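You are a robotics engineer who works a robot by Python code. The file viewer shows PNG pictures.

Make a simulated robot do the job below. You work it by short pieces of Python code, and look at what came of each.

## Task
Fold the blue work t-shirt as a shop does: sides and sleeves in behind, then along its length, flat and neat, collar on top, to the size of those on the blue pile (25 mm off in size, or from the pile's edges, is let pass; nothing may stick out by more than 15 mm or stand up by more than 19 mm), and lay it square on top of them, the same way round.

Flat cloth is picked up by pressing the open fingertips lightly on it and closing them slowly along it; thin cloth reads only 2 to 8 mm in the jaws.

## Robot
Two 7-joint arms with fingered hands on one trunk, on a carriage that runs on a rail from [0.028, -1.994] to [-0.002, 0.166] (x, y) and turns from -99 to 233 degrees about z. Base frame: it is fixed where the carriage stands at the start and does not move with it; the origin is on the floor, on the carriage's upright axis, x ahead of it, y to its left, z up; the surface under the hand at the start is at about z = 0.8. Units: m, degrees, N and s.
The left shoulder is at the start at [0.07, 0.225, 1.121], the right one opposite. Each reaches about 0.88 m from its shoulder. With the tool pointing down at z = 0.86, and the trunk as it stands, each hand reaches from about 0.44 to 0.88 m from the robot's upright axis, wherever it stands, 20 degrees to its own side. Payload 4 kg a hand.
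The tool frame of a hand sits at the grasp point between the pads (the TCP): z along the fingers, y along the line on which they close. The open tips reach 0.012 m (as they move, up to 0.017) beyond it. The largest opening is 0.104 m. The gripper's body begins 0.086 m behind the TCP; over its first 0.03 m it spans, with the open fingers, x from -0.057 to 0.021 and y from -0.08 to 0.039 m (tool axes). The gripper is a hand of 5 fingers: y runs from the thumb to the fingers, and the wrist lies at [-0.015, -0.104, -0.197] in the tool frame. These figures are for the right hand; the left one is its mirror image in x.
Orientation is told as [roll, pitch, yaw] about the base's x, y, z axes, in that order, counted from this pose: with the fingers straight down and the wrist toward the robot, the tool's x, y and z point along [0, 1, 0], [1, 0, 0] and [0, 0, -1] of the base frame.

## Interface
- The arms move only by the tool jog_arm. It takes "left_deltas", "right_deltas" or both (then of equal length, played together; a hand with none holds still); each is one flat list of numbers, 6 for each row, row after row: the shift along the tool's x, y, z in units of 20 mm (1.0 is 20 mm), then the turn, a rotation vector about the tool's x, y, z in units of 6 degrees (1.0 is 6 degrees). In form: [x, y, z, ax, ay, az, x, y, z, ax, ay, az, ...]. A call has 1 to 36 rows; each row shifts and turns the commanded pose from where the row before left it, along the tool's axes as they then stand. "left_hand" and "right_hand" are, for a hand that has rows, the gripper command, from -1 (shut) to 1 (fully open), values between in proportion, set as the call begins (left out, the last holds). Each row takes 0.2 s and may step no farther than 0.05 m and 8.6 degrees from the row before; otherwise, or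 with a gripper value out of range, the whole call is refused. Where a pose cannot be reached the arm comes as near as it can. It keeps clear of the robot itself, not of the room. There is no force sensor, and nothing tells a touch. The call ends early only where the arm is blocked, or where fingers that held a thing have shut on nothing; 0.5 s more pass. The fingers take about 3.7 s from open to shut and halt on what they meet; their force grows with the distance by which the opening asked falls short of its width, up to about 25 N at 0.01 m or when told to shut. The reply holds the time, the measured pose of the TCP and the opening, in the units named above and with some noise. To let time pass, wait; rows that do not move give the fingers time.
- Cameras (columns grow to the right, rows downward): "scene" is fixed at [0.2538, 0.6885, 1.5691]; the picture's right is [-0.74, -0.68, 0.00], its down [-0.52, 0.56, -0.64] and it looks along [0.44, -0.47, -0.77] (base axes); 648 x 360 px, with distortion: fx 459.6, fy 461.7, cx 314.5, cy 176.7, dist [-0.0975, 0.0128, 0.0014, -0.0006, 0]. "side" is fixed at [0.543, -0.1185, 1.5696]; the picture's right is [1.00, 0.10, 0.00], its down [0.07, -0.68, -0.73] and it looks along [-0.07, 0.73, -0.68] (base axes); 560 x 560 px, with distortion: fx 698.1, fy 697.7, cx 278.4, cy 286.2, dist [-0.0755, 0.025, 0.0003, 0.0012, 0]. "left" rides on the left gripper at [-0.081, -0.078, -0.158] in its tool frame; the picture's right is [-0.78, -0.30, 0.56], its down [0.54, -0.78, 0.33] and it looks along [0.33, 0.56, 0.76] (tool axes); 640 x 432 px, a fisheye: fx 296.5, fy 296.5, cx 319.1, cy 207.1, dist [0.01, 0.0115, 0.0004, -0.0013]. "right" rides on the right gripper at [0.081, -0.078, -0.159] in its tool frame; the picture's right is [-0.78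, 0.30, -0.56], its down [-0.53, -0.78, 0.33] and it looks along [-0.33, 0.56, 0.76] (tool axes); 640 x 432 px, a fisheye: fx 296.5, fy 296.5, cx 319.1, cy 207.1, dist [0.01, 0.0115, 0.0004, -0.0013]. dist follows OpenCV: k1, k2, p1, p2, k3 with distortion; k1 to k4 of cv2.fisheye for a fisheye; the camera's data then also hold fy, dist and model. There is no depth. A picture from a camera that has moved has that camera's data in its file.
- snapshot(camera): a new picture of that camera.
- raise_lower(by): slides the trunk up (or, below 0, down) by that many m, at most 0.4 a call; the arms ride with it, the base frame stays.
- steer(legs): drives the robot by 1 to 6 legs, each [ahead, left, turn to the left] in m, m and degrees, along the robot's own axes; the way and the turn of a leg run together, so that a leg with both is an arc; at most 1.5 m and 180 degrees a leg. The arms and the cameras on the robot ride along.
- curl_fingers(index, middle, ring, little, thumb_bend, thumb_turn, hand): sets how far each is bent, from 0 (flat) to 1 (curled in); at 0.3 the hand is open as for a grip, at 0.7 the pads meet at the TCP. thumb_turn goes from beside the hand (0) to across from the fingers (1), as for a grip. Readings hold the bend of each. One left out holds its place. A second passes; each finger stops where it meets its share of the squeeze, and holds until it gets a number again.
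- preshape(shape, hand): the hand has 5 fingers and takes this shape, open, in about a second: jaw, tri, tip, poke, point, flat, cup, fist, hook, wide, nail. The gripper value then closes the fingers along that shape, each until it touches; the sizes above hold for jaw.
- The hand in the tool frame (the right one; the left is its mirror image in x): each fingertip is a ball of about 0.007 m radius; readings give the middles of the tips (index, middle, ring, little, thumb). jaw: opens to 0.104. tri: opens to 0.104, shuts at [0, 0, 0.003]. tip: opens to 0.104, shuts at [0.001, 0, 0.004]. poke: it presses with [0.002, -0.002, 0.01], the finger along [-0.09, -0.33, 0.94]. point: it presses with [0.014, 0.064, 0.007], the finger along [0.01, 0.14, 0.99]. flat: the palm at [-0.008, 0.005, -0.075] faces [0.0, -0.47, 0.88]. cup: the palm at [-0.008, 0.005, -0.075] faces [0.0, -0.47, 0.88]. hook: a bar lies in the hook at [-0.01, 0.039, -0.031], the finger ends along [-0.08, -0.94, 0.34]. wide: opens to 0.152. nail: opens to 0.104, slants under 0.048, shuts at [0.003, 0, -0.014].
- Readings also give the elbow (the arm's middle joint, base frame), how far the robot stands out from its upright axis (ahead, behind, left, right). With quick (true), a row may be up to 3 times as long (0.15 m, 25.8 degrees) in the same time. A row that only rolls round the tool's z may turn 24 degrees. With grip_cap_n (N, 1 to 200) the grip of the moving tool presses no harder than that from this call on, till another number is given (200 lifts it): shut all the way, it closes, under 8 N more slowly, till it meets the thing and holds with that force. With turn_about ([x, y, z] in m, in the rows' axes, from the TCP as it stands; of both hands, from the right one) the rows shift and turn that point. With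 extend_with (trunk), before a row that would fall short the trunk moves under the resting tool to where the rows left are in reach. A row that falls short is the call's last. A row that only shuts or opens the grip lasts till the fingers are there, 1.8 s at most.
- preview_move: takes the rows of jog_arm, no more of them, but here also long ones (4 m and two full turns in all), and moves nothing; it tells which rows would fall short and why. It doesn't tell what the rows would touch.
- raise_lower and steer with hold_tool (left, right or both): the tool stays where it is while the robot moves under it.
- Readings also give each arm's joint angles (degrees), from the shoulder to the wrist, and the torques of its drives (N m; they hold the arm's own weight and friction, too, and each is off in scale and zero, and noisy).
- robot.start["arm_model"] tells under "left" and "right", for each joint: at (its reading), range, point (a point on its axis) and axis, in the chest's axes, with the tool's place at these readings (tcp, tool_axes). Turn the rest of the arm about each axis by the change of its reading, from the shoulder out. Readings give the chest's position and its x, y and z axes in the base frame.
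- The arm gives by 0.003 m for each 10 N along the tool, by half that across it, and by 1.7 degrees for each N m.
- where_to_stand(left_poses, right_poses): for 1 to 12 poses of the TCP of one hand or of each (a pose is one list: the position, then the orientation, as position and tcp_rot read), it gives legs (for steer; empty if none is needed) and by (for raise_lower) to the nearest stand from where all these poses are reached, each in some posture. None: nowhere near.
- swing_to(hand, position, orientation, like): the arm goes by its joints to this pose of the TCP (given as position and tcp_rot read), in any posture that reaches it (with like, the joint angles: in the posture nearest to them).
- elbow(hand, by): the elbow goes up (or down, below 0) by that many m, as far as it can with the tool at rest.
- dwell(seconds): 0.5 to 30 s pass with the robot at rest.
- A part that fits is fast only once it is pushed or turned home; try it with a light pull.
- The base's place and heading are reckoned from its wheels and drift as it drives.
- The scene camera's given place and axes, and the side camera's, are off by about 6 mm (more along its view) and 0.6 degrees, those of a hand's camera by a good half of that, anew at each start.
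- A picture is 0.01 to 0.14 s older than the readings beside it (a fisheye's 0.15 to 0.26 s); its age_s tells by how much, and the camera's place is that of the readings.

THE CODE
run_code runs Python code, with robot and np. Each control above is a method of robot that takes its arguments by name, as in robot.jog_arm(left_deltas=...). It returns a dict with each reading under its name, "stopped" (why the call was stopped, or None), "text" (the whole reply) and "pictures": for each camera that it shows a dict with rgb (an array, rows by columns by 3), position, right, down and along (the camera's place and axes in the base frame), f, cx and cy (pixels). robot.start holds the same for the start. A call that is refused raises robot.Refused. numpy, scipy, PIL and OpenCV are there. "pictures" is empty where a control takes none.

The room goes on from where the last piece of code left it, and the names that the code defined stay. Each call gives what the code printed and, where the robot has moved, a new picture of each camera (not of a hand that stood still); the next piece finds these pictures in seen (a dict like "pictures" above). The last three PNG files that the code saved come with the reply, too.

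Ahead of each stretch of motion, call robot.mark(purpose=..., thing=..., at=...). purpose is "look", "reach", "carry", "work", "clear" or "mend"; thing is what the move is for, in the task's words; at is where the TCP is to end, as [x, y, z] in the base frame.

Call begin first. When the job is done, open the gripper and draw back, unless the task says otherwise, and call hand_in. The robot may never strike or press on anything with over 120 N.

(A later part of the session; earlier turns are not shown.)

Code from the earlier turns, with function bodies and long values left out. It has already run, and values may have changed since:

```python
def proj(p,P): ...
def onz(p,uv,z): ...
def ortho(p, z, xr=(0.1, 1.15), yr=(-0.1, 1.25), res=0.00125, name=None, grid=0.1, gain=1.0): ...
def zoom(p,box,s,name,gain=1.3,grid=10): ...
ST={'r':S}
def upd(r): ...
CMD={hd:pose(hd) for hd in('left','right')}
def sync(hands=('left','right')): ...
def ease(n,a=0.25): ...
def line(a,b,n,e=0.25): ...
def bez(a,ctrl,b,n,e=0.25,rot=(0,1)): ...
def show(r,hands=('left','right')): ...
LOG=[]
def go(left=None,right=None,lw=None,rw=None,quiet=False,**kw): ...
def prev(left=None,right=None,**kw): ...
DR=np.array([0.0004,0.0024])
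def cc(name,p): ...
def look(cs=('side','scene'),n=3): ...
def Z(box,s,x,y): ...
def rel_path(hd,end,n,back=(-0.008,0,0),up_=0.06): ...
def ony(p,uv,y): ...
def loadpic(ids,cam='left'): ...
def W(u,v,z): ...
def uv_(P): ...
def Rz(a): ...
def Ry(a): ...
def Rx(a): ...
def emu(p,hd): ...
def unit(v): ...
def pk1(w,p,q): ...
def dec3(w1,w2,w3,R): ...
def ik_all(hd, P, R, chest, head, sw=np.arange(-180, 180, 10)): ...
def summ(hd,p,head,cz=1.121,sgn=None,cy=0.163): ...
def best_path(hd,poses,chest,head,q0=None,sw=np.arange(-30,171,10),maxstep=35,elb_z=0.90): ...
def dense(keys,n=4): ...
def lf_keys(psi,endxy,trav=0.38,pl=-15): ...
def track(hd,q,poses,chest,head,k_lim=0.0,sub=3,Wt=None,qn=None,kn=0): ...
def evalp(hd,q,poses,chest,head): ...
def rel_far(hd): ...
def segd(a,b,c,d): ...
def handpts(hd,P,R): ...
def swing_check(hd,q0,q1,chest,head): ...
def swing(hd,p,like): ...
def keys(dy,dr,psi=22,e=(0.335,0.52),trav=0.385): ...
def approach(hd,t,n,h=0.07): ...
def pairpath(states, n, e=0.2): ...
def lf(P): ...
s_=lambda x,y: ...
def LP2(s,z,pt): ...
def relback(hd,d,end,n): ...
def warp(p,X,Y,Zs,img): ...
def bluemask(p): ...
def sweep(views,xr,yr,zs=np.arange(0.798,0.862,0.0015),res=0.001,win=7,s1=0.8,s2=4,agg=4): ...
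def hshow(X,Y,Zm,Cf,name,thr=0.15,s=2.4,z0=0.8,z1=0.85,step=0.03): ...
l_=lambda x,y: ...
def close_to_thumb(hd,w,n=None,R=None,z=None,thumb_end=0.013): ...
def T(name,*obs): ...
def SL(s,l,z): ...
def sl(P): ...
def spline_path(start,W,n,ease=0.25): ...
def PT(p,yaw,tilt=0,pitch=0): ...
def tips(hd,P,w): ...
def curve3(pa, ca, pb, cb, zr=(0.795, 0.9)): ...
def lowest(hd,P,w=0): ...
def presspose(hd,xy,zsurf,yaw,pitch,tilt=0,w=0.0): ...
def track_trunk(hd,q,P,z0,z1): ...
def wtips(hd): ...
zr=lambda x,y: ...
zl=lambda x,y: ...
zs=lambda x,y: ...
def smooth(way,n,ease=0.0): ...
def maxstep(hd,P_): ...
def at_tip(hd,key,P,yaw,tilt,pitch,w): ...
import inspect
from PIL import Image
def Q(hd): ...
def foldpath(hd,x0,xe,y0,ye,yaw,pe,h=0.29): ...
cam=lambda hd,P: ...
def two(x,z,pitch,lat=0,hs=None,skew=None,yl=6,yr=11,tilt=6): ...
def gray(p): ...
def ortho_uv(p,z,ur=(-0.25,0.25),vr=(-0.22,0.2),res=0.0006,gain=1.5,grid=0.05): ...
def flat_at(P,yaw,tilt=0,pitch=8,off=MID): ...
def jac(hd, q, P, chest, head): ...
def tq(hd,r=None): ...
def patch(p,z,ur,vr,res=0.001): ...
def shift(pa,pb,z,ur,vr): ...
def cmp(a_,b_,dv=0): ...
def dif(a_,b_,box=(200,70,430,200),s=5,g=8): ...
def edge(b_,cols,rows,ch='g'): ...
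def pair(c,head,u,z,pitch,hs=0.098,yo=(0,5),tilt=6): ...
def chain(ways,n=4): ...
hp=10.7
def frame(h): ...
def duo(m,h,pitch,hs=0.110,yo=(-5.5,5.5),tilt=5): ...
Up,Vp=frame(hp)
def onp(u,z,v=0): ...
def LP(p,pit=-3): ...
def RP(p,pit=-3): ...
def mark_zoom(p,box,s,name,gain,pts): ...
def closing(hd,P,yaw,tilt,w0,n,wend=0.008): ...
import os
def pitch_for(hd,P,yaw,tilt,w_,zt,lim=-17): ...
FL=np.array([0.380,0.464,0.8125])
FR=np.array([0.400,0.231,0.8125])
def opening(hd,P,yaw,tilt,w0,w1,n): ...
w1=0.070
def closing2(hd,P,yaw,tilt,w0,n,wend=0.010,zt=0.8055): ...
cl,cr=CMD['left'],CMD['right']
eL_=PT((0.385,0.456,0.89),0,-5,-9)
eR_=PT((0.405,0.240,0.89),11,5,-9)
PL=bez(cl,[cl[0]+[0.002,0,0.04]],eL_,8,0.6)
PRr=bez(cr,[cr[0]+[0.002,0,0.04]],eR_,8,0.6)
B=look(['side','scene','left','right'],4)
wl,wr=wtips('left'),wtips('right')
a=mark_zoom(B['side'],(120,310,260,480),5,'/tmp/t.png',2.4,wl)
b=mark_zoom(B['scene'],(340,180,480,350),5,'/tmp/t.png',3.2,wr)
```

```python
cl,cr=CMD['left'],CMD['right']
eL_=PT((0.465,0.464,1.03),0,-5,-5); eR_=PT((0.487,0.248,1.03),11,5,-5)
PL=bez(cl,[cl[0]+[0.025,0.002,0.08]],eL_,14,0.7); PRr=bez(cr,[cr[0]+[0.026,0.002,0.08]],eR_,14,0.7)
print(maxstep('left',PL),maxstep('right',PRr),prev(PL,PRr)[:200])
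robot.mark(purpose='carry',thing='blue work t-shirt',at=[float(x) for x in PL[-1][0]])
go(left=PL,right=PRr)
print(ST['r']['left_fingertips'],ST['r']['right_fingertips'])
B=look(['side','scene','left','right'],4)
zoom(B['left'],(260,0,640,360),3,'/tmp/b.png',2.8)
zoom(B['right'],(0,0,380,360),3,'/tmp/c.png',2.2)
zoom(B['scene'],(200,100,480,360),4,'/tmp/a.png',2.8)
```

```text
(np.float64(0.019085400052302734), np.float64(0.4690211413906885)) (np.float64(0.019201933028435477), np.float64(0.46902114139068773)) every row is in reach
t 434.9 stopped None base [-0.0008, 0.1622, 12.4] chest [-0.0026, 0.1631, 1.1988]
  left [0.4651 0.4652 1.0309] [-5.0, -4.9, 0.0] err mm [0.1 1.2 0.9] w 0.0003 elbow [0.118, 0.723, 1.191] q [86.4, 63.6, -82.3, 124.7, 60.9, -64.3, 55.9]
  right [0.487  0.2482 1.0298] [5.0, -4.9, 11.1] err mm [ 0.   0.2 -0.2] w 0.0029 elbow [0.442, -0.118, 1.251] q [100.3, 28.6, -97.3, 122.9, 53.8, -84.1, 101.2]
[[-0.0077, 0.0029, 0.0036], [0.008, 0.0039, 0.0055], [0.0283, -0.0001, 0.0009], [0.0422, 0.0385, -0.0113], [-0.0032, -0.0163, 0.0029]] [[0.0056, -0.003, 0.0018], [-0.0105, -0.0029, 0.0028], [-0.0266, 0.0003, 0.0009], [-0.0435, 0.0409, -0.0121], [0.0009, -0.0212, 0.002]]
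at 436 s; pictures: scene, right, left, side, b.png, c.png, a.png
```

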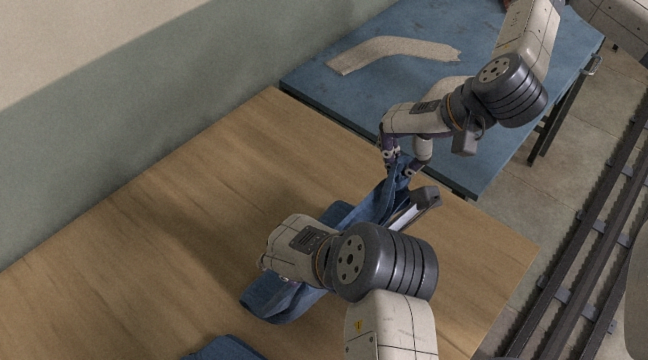

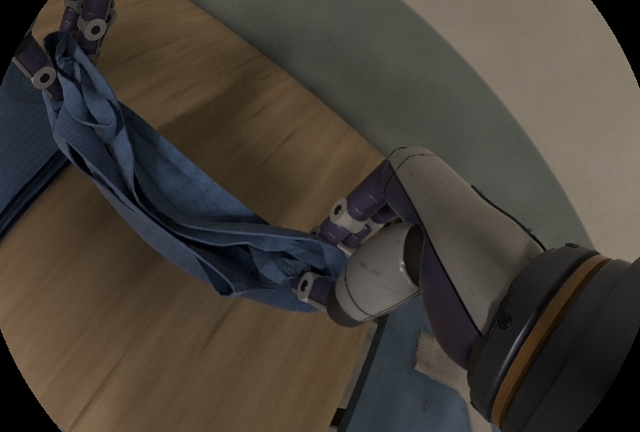

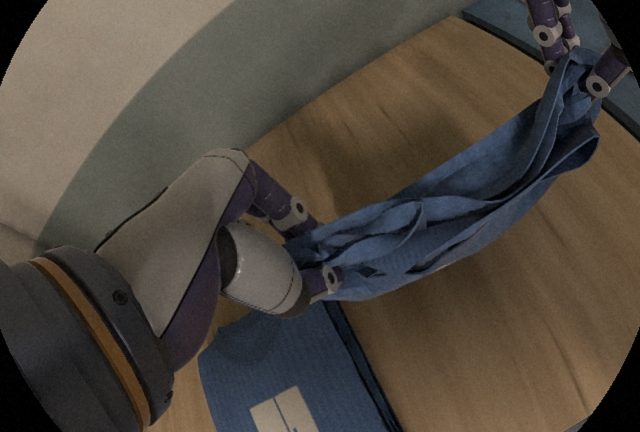

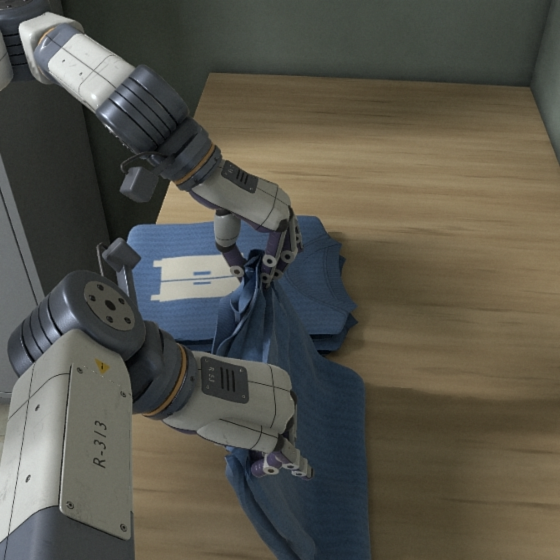

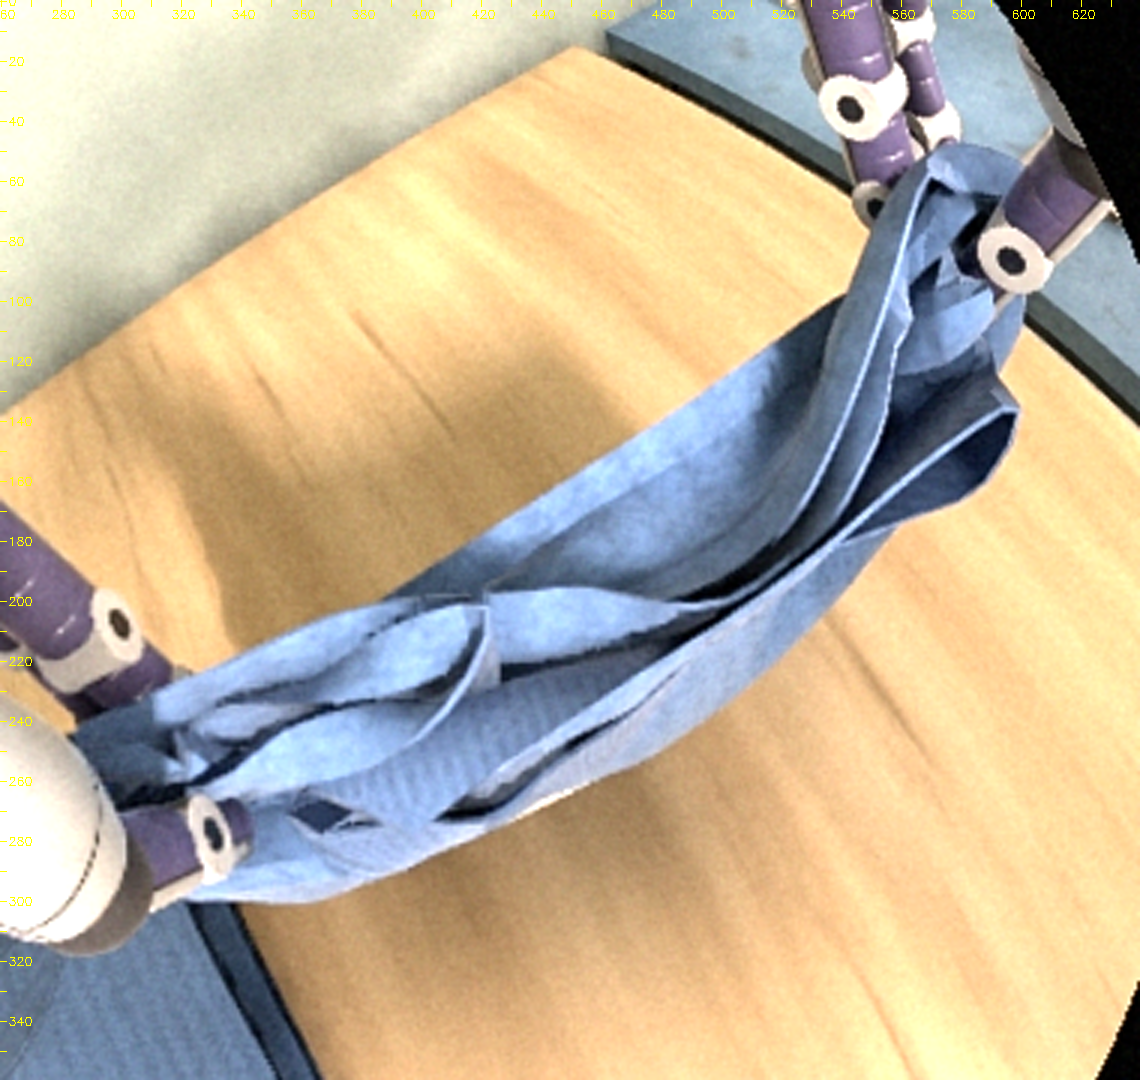

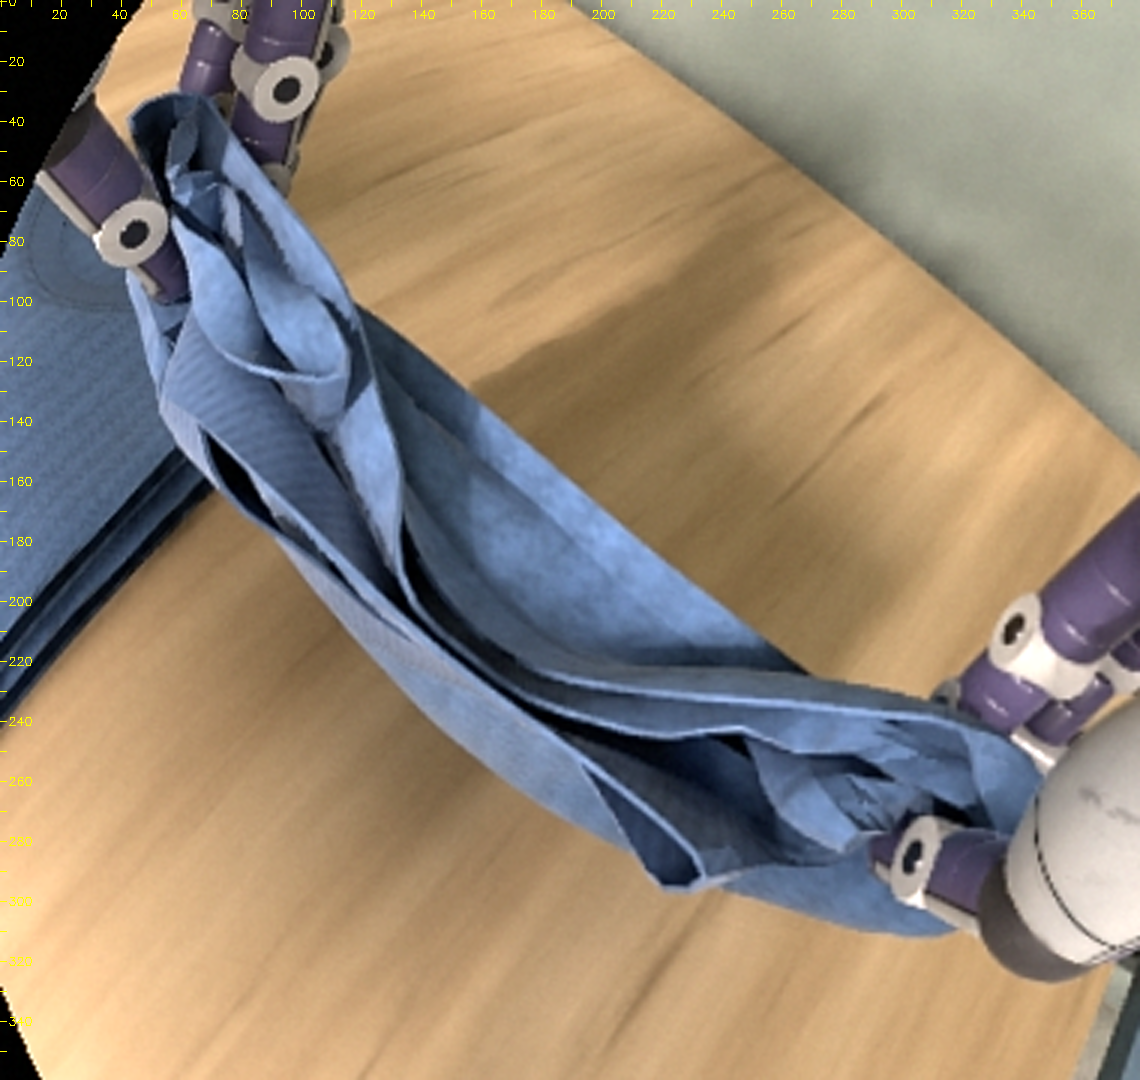

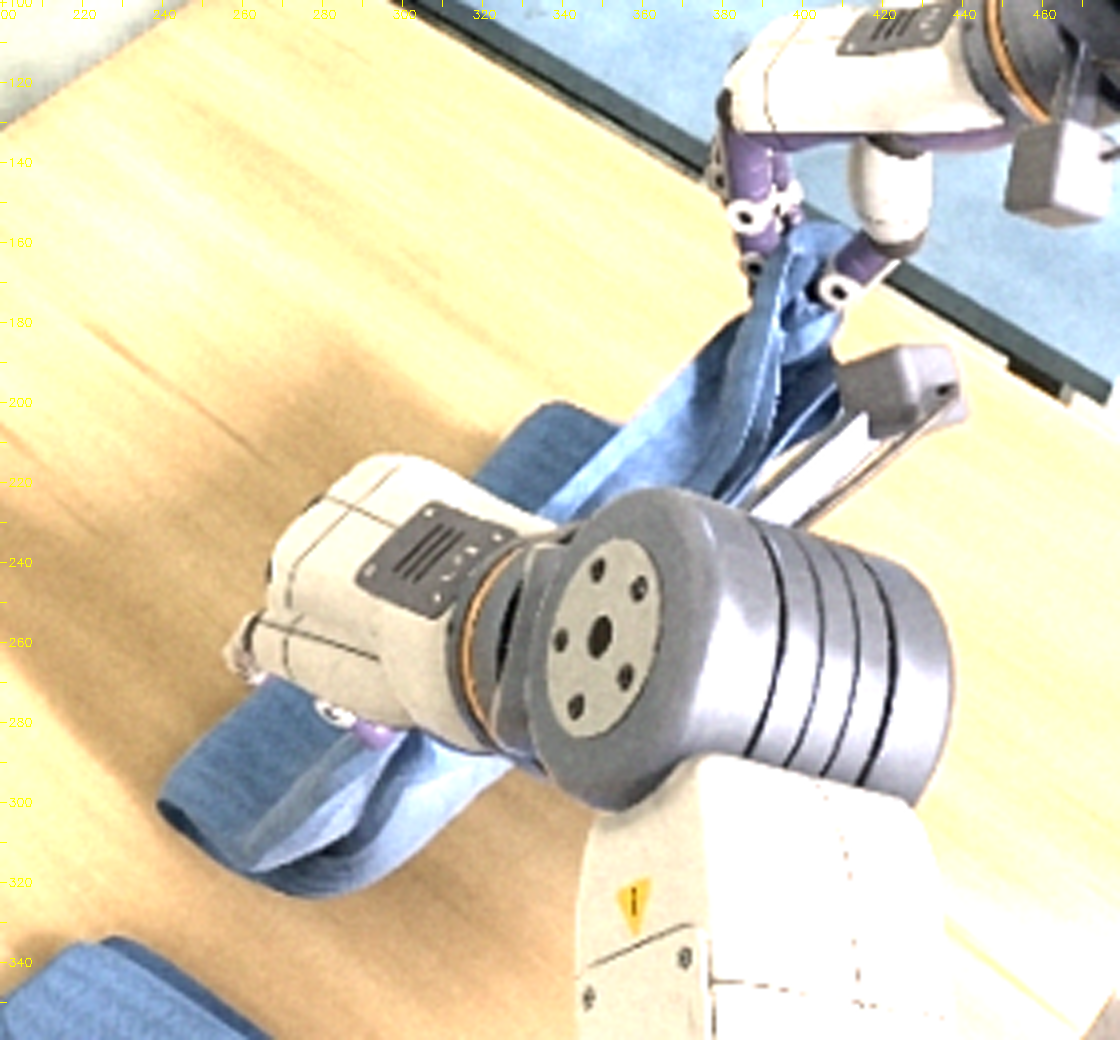

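```python
cl,cr=CMD['left'],CMD['right']
eL_=PT((0.500,0.470,1.15),0,-5,-5); eR_=PT((0.522,0.254,1.15),11,5,-5)
PL=bez(cl,[cl[0]+[0.035,0.003,0.045]],eL_,14,0.7); PRr=bez(cr,[cr[0]+[0.035,0.003,0.045]],eR_,14,0.7)
print(maxstep('left',PL),maxstep('right',PRr),prev(PL,PRr)[:200])
robot.mark(purpose='carry',thing='blue work t-shirt',at=[float(x) for x in PL[-1][0]])
go(left=PL,right=PRr)
print(ST['r']['left_fingertips'],ST['r']['right_fingertips'])
B=look(['side','scene','left','right'],4)
zoom(B['left'],(260,0,640,360),3,'/tmp/b.png',2.8)
zoom(B['side'],(180,150,440,560),2.6,'/tmp/c.png',2.0)
zoom(B['scene'],(200,60,480,360),3.6,'/tmp/a.png',2.4)
```

```text
(np.float64(0.014944986156306966), np.float64(2.4848083448933712e-17)) (np.float64(0.014944986156306954), np.float64(3.9756933518293935e-16)) every row is in reach
t 438.8 stopped None base [-0.0008, 0.1621, 12.4] chest [-0.0026, 0.163, 1.1999]
  left [0.4995 0.4712 1.1502] [-4.9, -4.9, 0.0] err mm [-0.5  1.2  0.2] w 0.0003 elbow [0.153, 0.708, 1.236] q [99.0, 56.7, -76.5, 112.5, 76.4, -74.4, 47.0]
  right [0.5222 0.2538 1.1499] [5.0, -5.0, 11.1] err mm [ 0.2 -0.2 -0.1] w 0.0029 elbow [0.427, -0.12, 1.308] q [110.5, 28.4, -88.7, 111.6, 69.4, -85.6, 87.3]
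[[-0.0077, 0.0029, 0.0036], [0.008, 0.0039, 0.0055], [0.0283, -0.0001, 0.0009], [0.0422, 0.0385, -0.0113], [-0.0032, -0.0163, 0.0029]] [[0.0056, -0.003, 0.0018], [-0.0111, -0.0033, 0.0016], [-0.0266, 0.0003, 0.0009], [-0.0435, 0.0409, -0.0121], [0.0009, -0.0212, 0.002]]
at 439 s; pictures: scene, right, left, side, b.png, c.png, a.png
```

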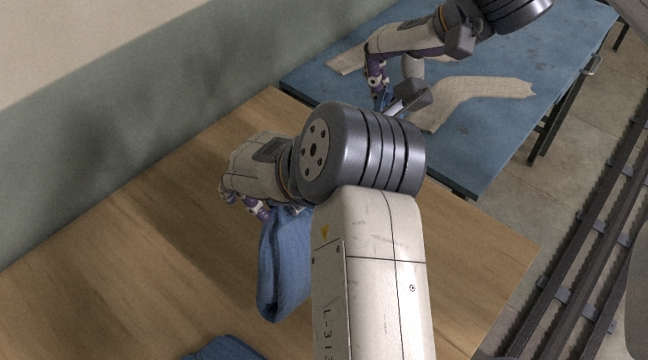

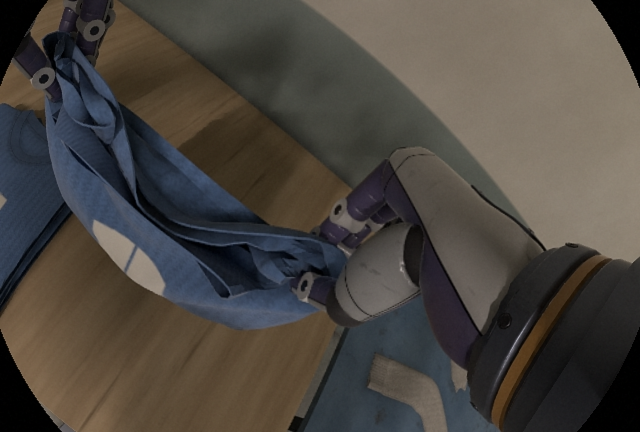

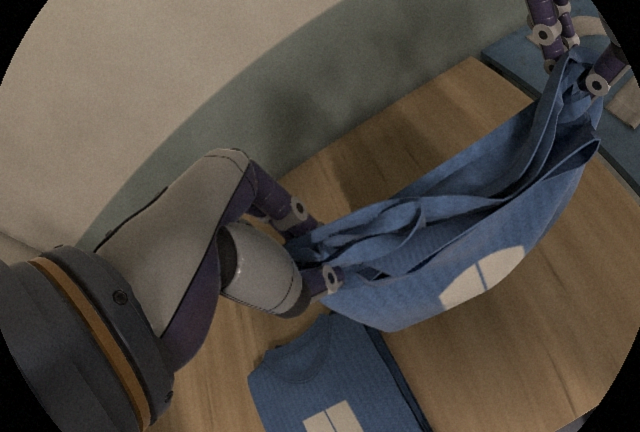

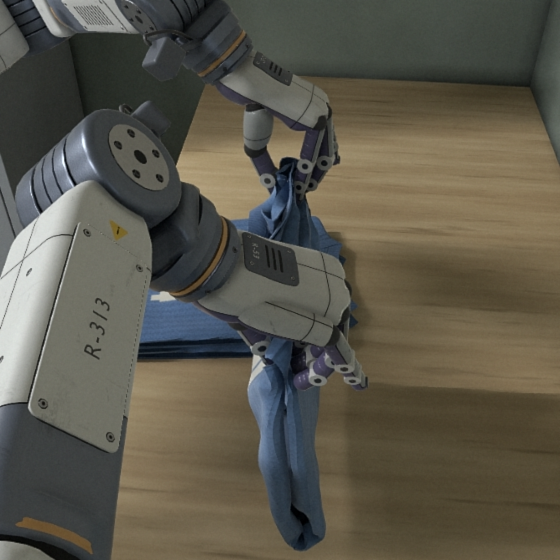

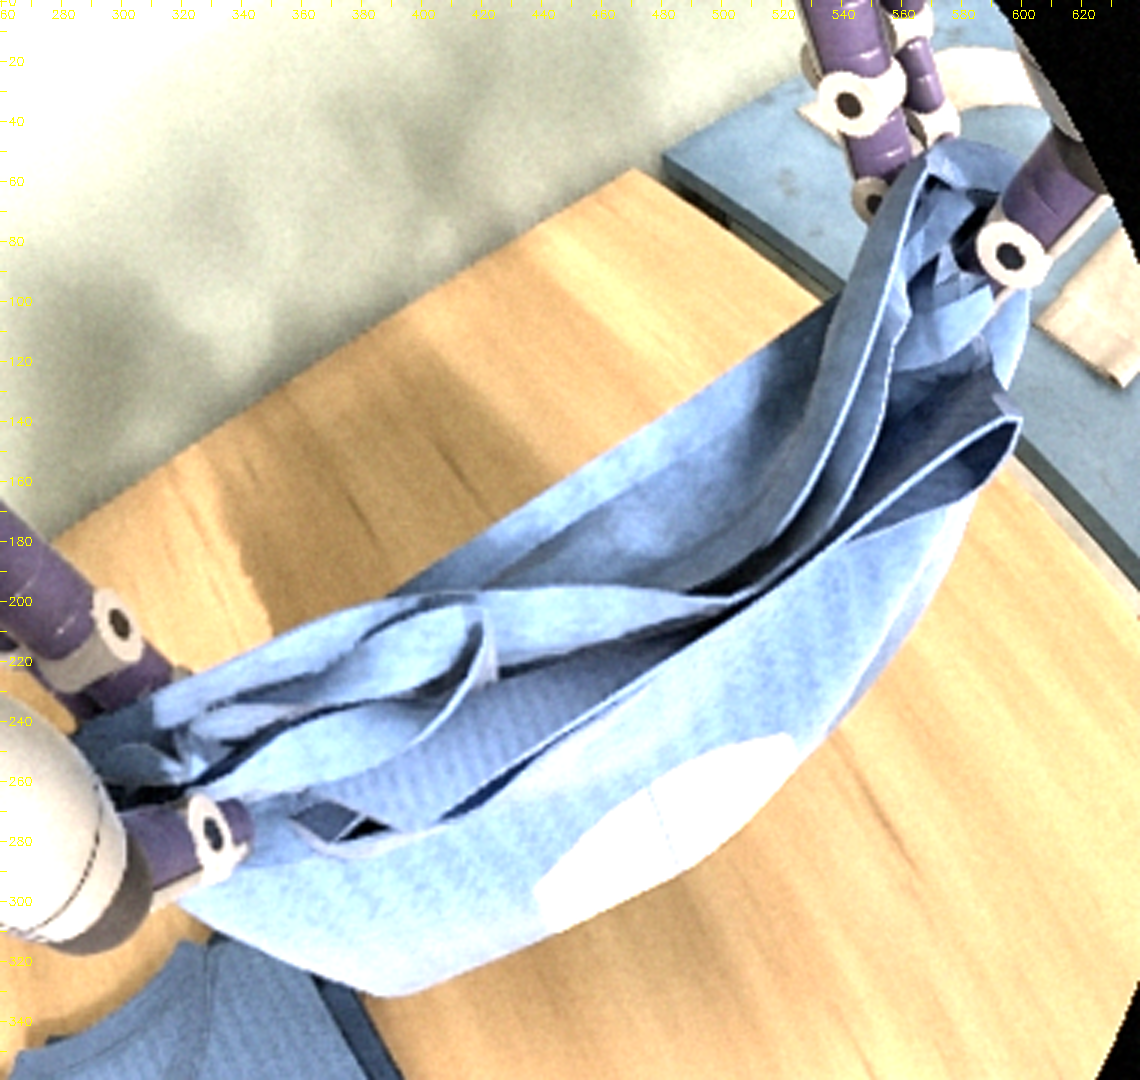

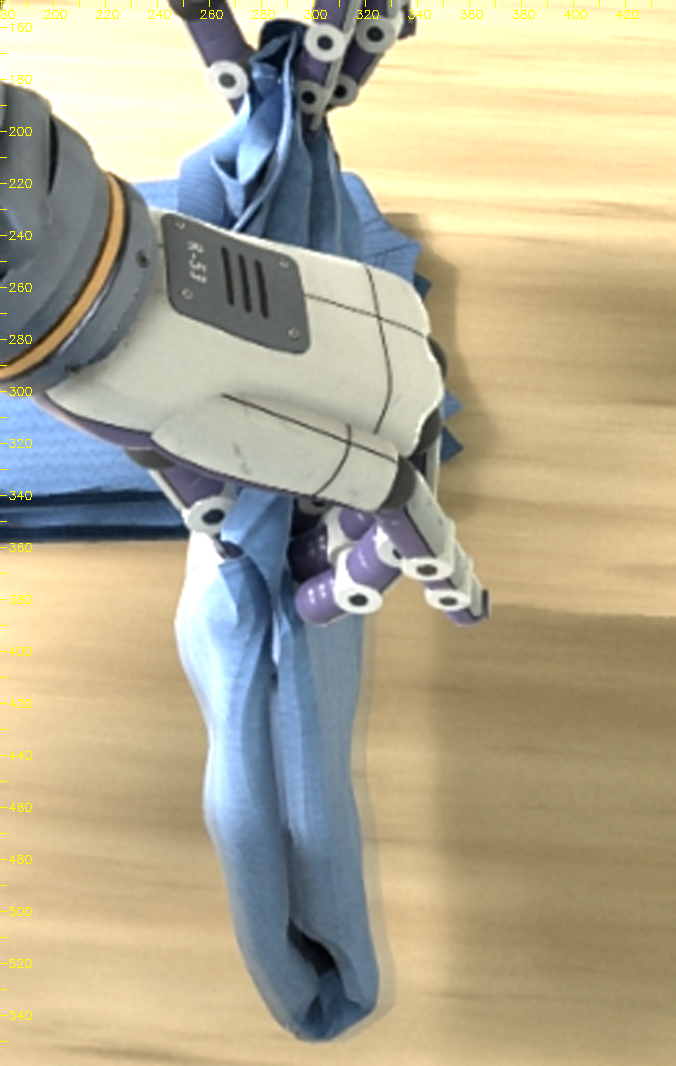

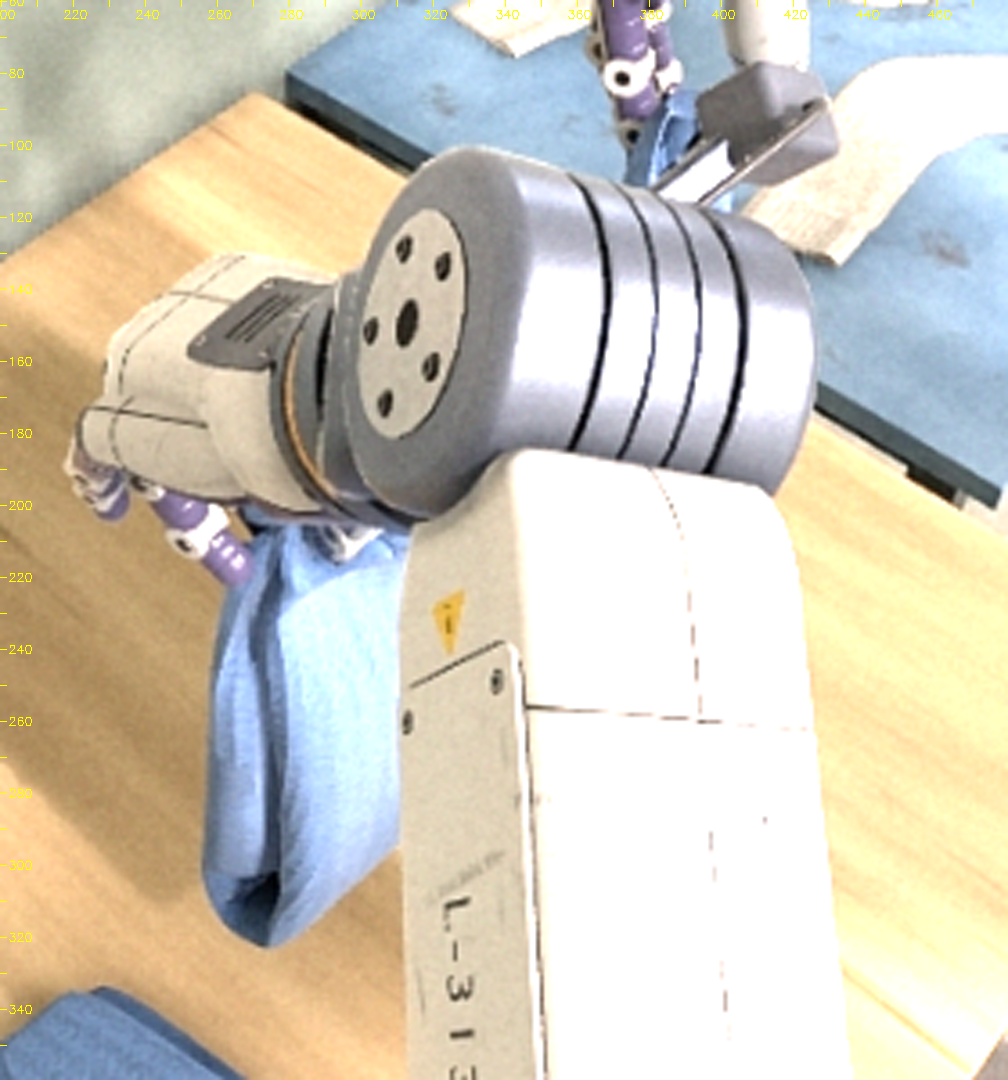

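```python
def ony(p,uv,y):
    a=onz(p,uv,0.8)[0]; c=np.array(p['position']); t=(y-c[1])/(a[1]-c[1]); return (c+t*(a-c)).round(3)
print([ony(B['side'],(303,549),y) for y in (0.21,0.22,0.23)])
print([ony(B['scene'],(273,322),y) for y in (0.495,0.505,0.515)])
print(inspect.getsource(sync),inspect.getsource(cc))
m0=(CMD['left'][0]+CMD['right'][0])/2; ax=np.array([-0.003,0.163,0]); m1=ax+Rz(18.5)@(m0-ax)
robot.mark(purpose='carry',thing='blue work t-shirt',at=[float(x) for x in ax+Rz(18.5)@(CMD['left'][0]-ax)])
r=upd(robot.steer(legs=[[0,0,18.5]])); LOG.append(r); sync(); show(r,['left','right'])
chs=np.array(r['chest position']); HEAD=r['robot x, y, heading'][2]; print(chs,HEAD,r['chest axes'])
B=look(['side','scene','left','right'],4)
```

```text
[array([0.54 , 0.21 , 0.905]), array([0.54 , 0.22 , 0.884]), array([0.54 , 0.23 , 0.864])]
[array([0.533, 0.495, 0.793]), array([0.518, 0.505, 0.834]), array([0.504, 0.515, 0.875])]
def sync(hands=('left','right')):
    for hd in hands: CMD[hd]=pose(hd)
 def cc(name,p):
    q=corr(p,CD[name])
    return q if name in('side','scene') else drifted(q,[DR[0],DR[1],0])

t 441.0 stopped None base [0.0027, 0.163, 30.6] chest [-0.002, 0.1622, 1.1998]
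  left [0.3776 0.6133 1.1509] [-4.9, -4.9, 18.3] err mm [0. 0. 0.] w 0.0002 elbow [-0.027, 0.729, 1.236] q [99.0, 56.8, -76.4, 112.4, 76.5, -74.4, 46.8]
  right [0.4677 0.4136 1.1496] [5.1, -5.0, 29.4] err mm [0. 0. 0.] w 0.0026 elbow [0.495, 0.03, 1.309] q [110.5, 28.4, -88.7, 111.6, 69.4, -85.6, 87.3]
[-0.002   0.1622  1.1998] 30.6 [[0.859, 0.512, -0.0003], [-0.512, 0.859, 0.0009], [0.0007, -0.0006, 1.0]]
at 444 s; pictures: scene, right, left, side
```

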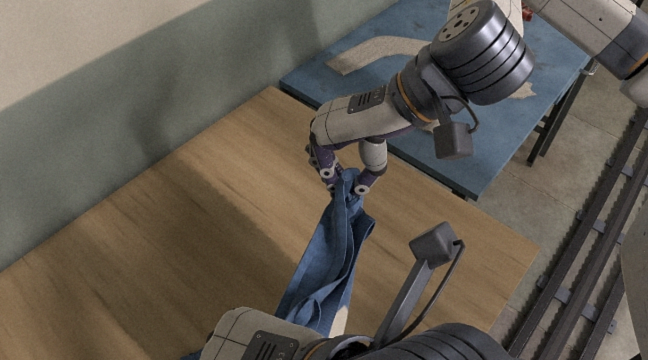

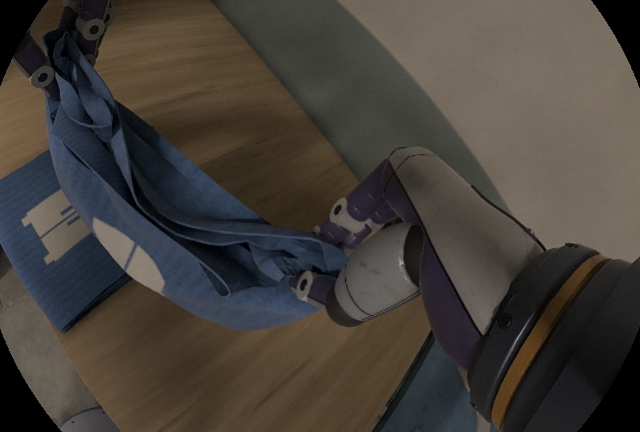

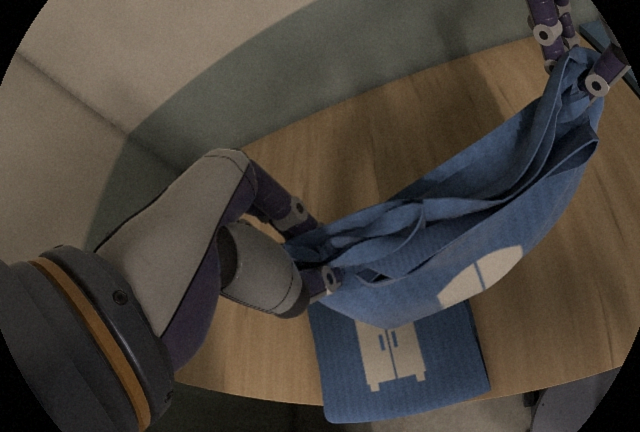

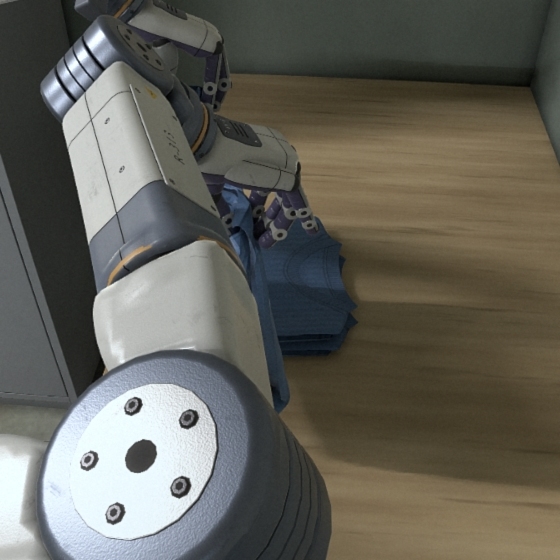

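```python
print(DR)
T('top N',('left',(488,388)),('right',(64,329)))
for nm,c_,uv in (('near fold',"left",(488,388)),('far fold','left',(326,419)),('near fold R','right',(64,329)),('print leg near','left',(425,379)),('print leg far','left',(371,391))):
    print(nm,onz(B[c_],uv,0.828).round(3))
ims=[ortho(B[k],0.83,(0.15,0.45),(0.45,0.90),0.0008,None,0.05,g) for k,g in (('left',2.6),('right',2.0))]
Image.fromarray(np.hstack(ims)).save('/tmp/a.png')
hs_=np.linalg.norm((CMD['left'][0]-CMD['right'][0])[:2])/2; print(hs_)
def duo2(m,h,pitch,hs=None,yo=(-5.9,5.2),tilt=5): return duo(m,h,pitch,hs_ if hs is None else hs,yo,tilt)
hl=hp+1.3
def laypath(n,u0=-0.185,Lf=0.262,z0=0.848,p=1.3,p0=-3,p1=12,zend=0.868,t0=0,t1=1):
    th=np.linspace(0,np.pi/2,400); x=Lf*np.sin(th)**(2/p); z=Lf*np.cos(th)**(2/p)
    k=z0+z>=zend; x,z=x[k],z[k]
    s=np.r_[0,np.cumsum(np.hypot(np.diff(x),np.diff(z)))]; s/=s[-1]
    out=[]
    for t in t0+(t1-t0)*np.array(ease(n,0.6)):
        out.append(duo2(onp(u0+np.interp(t,s,x)+0.008,z0+np.interp(t,s,z)),hl,p0+(p1-p0)*t))
    return out
m0=(CMD['left'][0]+CMD['right'][0])/2
for u0,p0 in ((-0.19,-3),(-0.19,3),(-0.18,0)):
    e=duo2(onp(u0+0.008,1.15),hl,p0)
    PL=line(CMD['left'],e[0],12,0.8); PRr=line(CMD['right'],e[1],12,0.8)
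    lp=laypath(12,u0,p0=p0)
    PL+=line(PL[-1],lp[0][0],2)+[x[0] for x in lp]; PRr+=line(PRr[-1],lp[0][1],2)+[x[1] for x in lp]
    print(u0,p0,prev(PL,PRr)[:400])
    a=evalp('left',Q('left'),PL,chs,HEAD); b=evalp('right',Q('right'),PRr,chs,HEAD)
    print(round(a[0]),round(a[1],3),a[2][-1].round(),round(b[0]),round(b[1],3),b[2][12].round(),b[2][-1].round())
```

```text
[0.0004 0.0024]
top N (array([0.25430903, 0.52585261, 0.81164037]), [0.0018, 0.0018])
near fold [[0.255 0.525 0.828]]
far fold [[0.209 0.792 0.828]]
near fold R [[0.259 0.523 0.828]]
print leg near [[0.279 0.62  0.828]]
print leg far [[0.263 0.709 0.828]]
0.10954234341112114
-0.19 -3 every row is in reach
41 0.0 [ 77.  31. -84.  36.  98. -59. -23.] 7 0.0 [ 114.  -15.  -88.   90.   76. -101.  117.] [  83.  -10. -104.   47.   69.  -65.   81.]
-0.19 3 every row is in reach
34 0.0 [ 77.  31. -83.  36.  97. -59. -23.] 9 0.0 [113. -14. -86.  88.  80. -99. 115.] [  83.  -10. -104.   47.   69.  -65.   81.]
-0.18 0 every row is in reach
38 0.0 [ 77.  28. -82.  29.  98. -60. -26.] 9 0.0 [113. -14. -87.  88.  77. -99. 115.] [  83.  -10. -103.   44.   69.  -65.   78.]
at 444 s; pictures: scene, side, a.png
```

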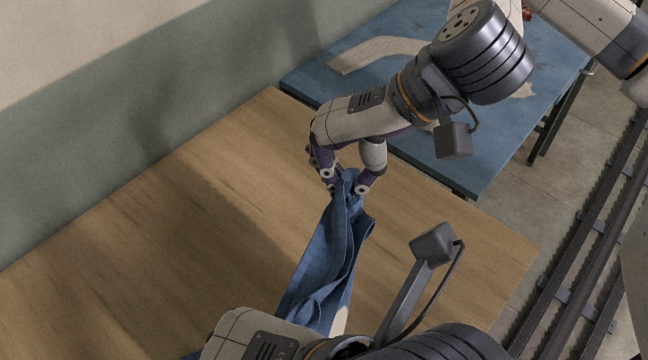

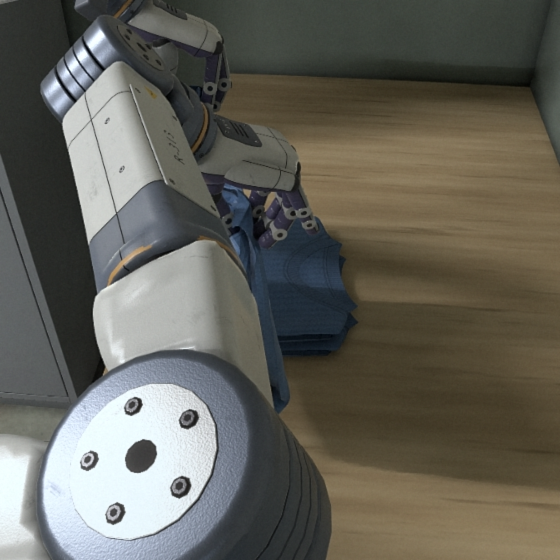

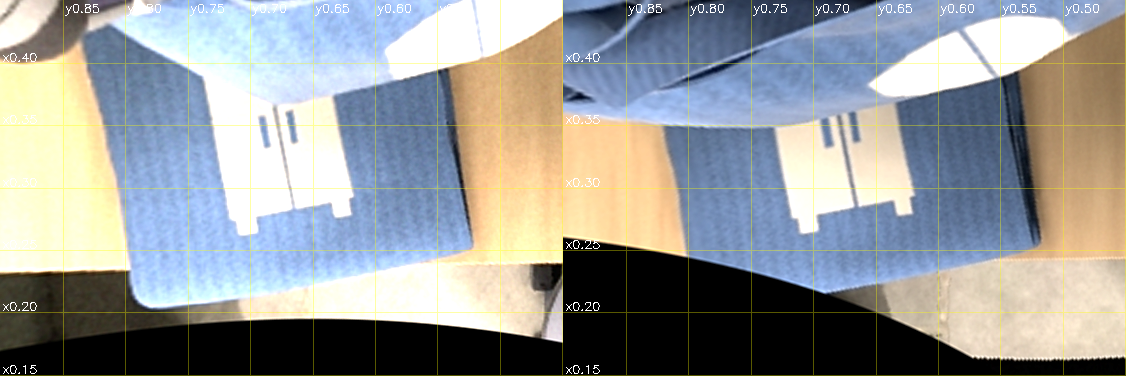

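```python
Cp=np.array([0.405,0.692,0])
e=duo2(onp(-0.195,1.145),hl,2)
n=18
PL=line(CMD['left'],e[0],n,0.9); PRr=line(CMD['right'],e[1],n,0.9)
print(maxstep('left',PL),maxstep('right',PRr),prev(PL,PRr)[:300],[round(np.linalg.norm(a[0]-b[0]),4) for a,b in zip(PL,PRr)][::4])
b=evalp('right',Q('right'),PRr,chs,HEAD); print(b[0],b[1],b[2][-1].round())
if prev(PL,PRr).startswith('every'):
    robot.mark(purpose='carry',thing='blue work t-shirt',at=[float(x) for x in PL[-1][0]])
    go(left=PL,right=PRr)
    B=look(['side','scene','left','right'],3)
```

```text
(np.float64(0.02157057527343194), np.float64(1.2616679297098998)) (np.float64(0.0241381041836794), np.float64(1.2661160259706408)) every row is in reach [np.float64(0.219), np.float64(0.2183), np.float64(0.2178), np.float64(0.2183), np.float64(0.219)]
6.995218106548705 6.154000819643439e-14 [ 115.  -16.  -84.   87.   81. -101.  116.]
t 448.3 stopped None base [0.0027, 0.1631, 30.6] chest [-0.0023, 0.163, 1.1999]
  left [0.1895 0.7632 1.1444] [-5.3, 2.1, 6.3] err mm [-1.1  0.3 -0.6] w 0.0002 elbow [-0.192, 0.705, 1.21] q [94.5, 85.4, -69.7, 102.8, 103.8, -79.6, -3.0]
  right [0.2356 0.5499 1.1443] [5.0, 2.2, 17.4] err mm [-0.6  1.3 -0.7] w 0.0024 elbow [0.354, 0.242, 1.365] q [120.7, -15.5, -89.0, 87.2, 86.6, -95.5, 116.6]
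at 449 s; pictures: scene, right, left, side
```

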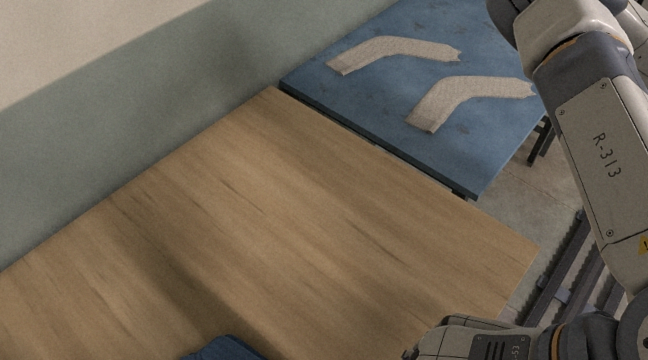

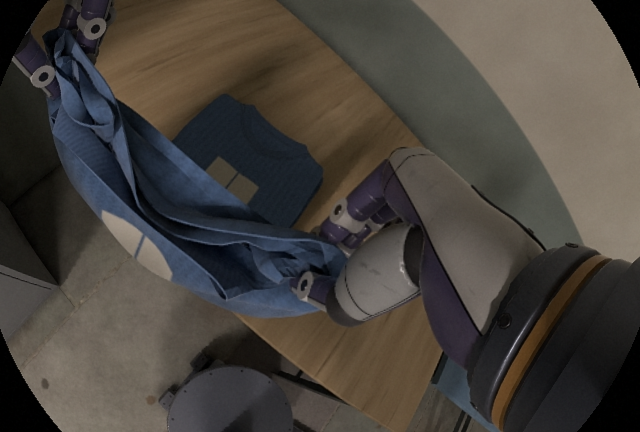

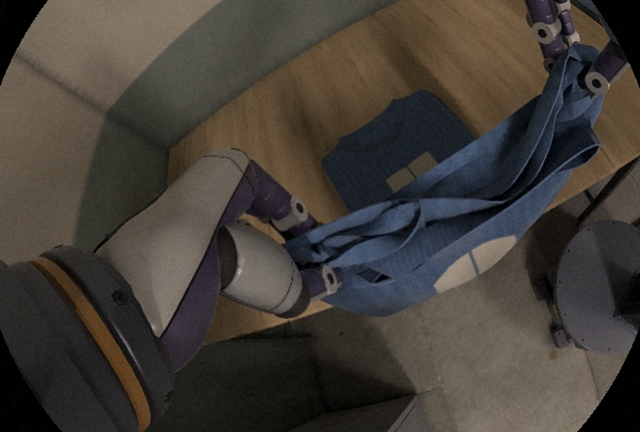

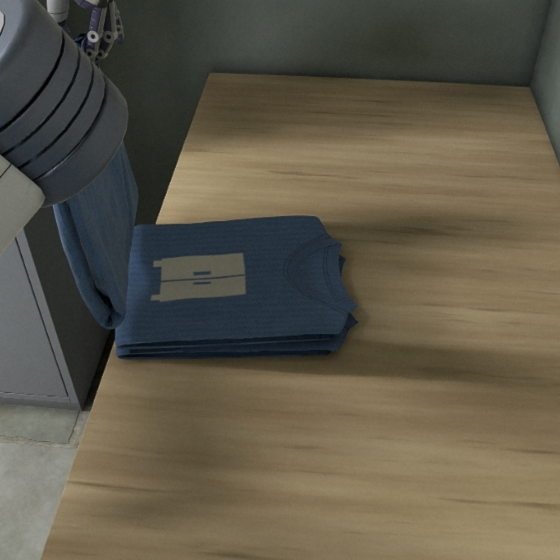

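```python
B=look(['side'],4)
zoom(B['side'],(40,130,200,370),4.5,'/tmp/a.png',2.4)
for z in (0.855,0.865,0.875):
    P=onz(B['side'],(110,328),z)[0]; print(z,P.round(3),((P-Cp)@Up).round(3),((P-Cp)@Vp).round(3))
print(proj(B['side'],np.array([onp(-0.1775,0.83,-0.14),onp(-0.1775,0.83,0.14),onp(-0.2,0.865,-0.143),onp(-0.2,0.865,0.143)])).round(1))
```

```text
0.855 [0.245 0.53  0.855] -0.187 -0.129
0.865 [0.25  0.521 0.865] -0.184 -0.139
0.875 [0.254 0.512 0.875] -0.182 -0.149
[[118.9 345.2]
 [132.4 223.6]
 [ 98.5 330.7]
 [116.2 206.7]]
at 449 s; pictures: a.png
```

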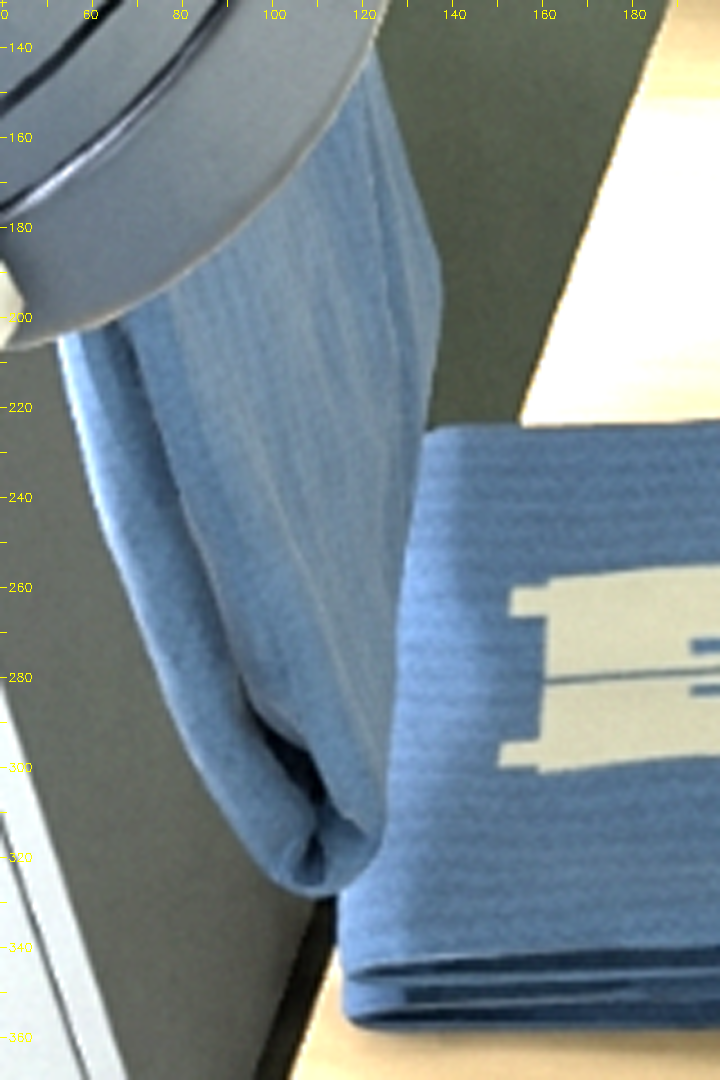

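```python
def curve(t,u0=-0.212,Lx=0.297,Lz=0.245,z0=0.850,p=1.3,zend=0.872):
    th=np.linspace(0,np.pi/2,600); x=Lx*np.sin(th)**(2/p); z=Lz*np.cos(th)**(2/p)
    k=z0+z>=zend; x,z=x[k],z[k]
    s=np.r_[0,np.cumsum(np.hypot(np.diff(x),np.diff(z)))]; s/=s[-1]
    return u0+np.interp(t,s,x),z0+np.interp(t,s,z)
print([np.round(curve(t),3).tolist() for t in np.linspace(0,1,9)])
def lay_at(t,v=0,dh=0): u,z=curve(t); return duo2(onp(u,z,v),hl+dh,2+10*t)
a=duo2(onp(-0.216,1.118),hl,2)
way=[(CMD['left'],CMD['right']),a,lay_at(0.01)]
PL=smooth([w_[0] for w_ in way],6,0.0); PRr=smooth([w_[1] for w_ in way],6,0.0)
PL[0]=(0.6*PL[0][0]+0.4*CMD['left'][0],PL[0][1]); PRr[0]=(0.6*PRr[0][0]+0.4*CMD['right'][0],PRr[0][1])
ts=0.01+0.54*np.array(ease(14,0.5))
PL+=[lay_at(t)[0] for t in ts]; PRr+=[lay_at(t)[1] for t in ts]
print(maxstep('left',PL),maxstep('right',PRr),prev(PL,PRr)[:300])
if prev(PL,PRr).startswith('every'):
    robot.mark(purpose='carry',thing='blue work t-shirt',at=[float(x) for x in PL[-1][0]])
    go(left=PL,right=PRr)
    B=look(['side','scene','left','right'],3)
    zoom(B['side'],(60,130,380,380),3.5,'/tmp/a.png',2.2)
```

```text
[[-0.212, 1.095], [-0.169, 1.079], [-0.128, 1.058], [-0.089, 1.033], [-0.052, 1.005], [-0.017, 0.976], [0.017, 0.944], [0.048, 0.91], [0.075, 0.872]]
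(np.float64(0.023231377794500074), np.float64(0.6291611185086562)) (np.float64(0.023231377794500074), np.float64(0.6291611185086559)) every row is in reach
t 454.1 stopped None base [0.0028, 0.1631, 30.6] chest [-0.0024, 0.1631, 1.1999]
  left [0.3442 0.7935 0.9928] [-5.0, 7.4, 6.2] err mm [-1.   1.3 -0.9] w 0.0 elbow [-0.046, 0.732, 1.185] q [84.6, 60.5, -81.9, 79.8, 94.3, -63.8, -5.2]
  right [0.3907 0.5785 0.993 ] [5.1, 7.6, 17.3] err mm [-0.   0.6 -0.7] w 0.0015 elbow [0.434, 0.223, 1.217] q [93.1, -5.6, -93.7, 77.2, 64.1, -86.2, 100.0]
at 455 s; pictures: scene, right, left, side, a.png
```

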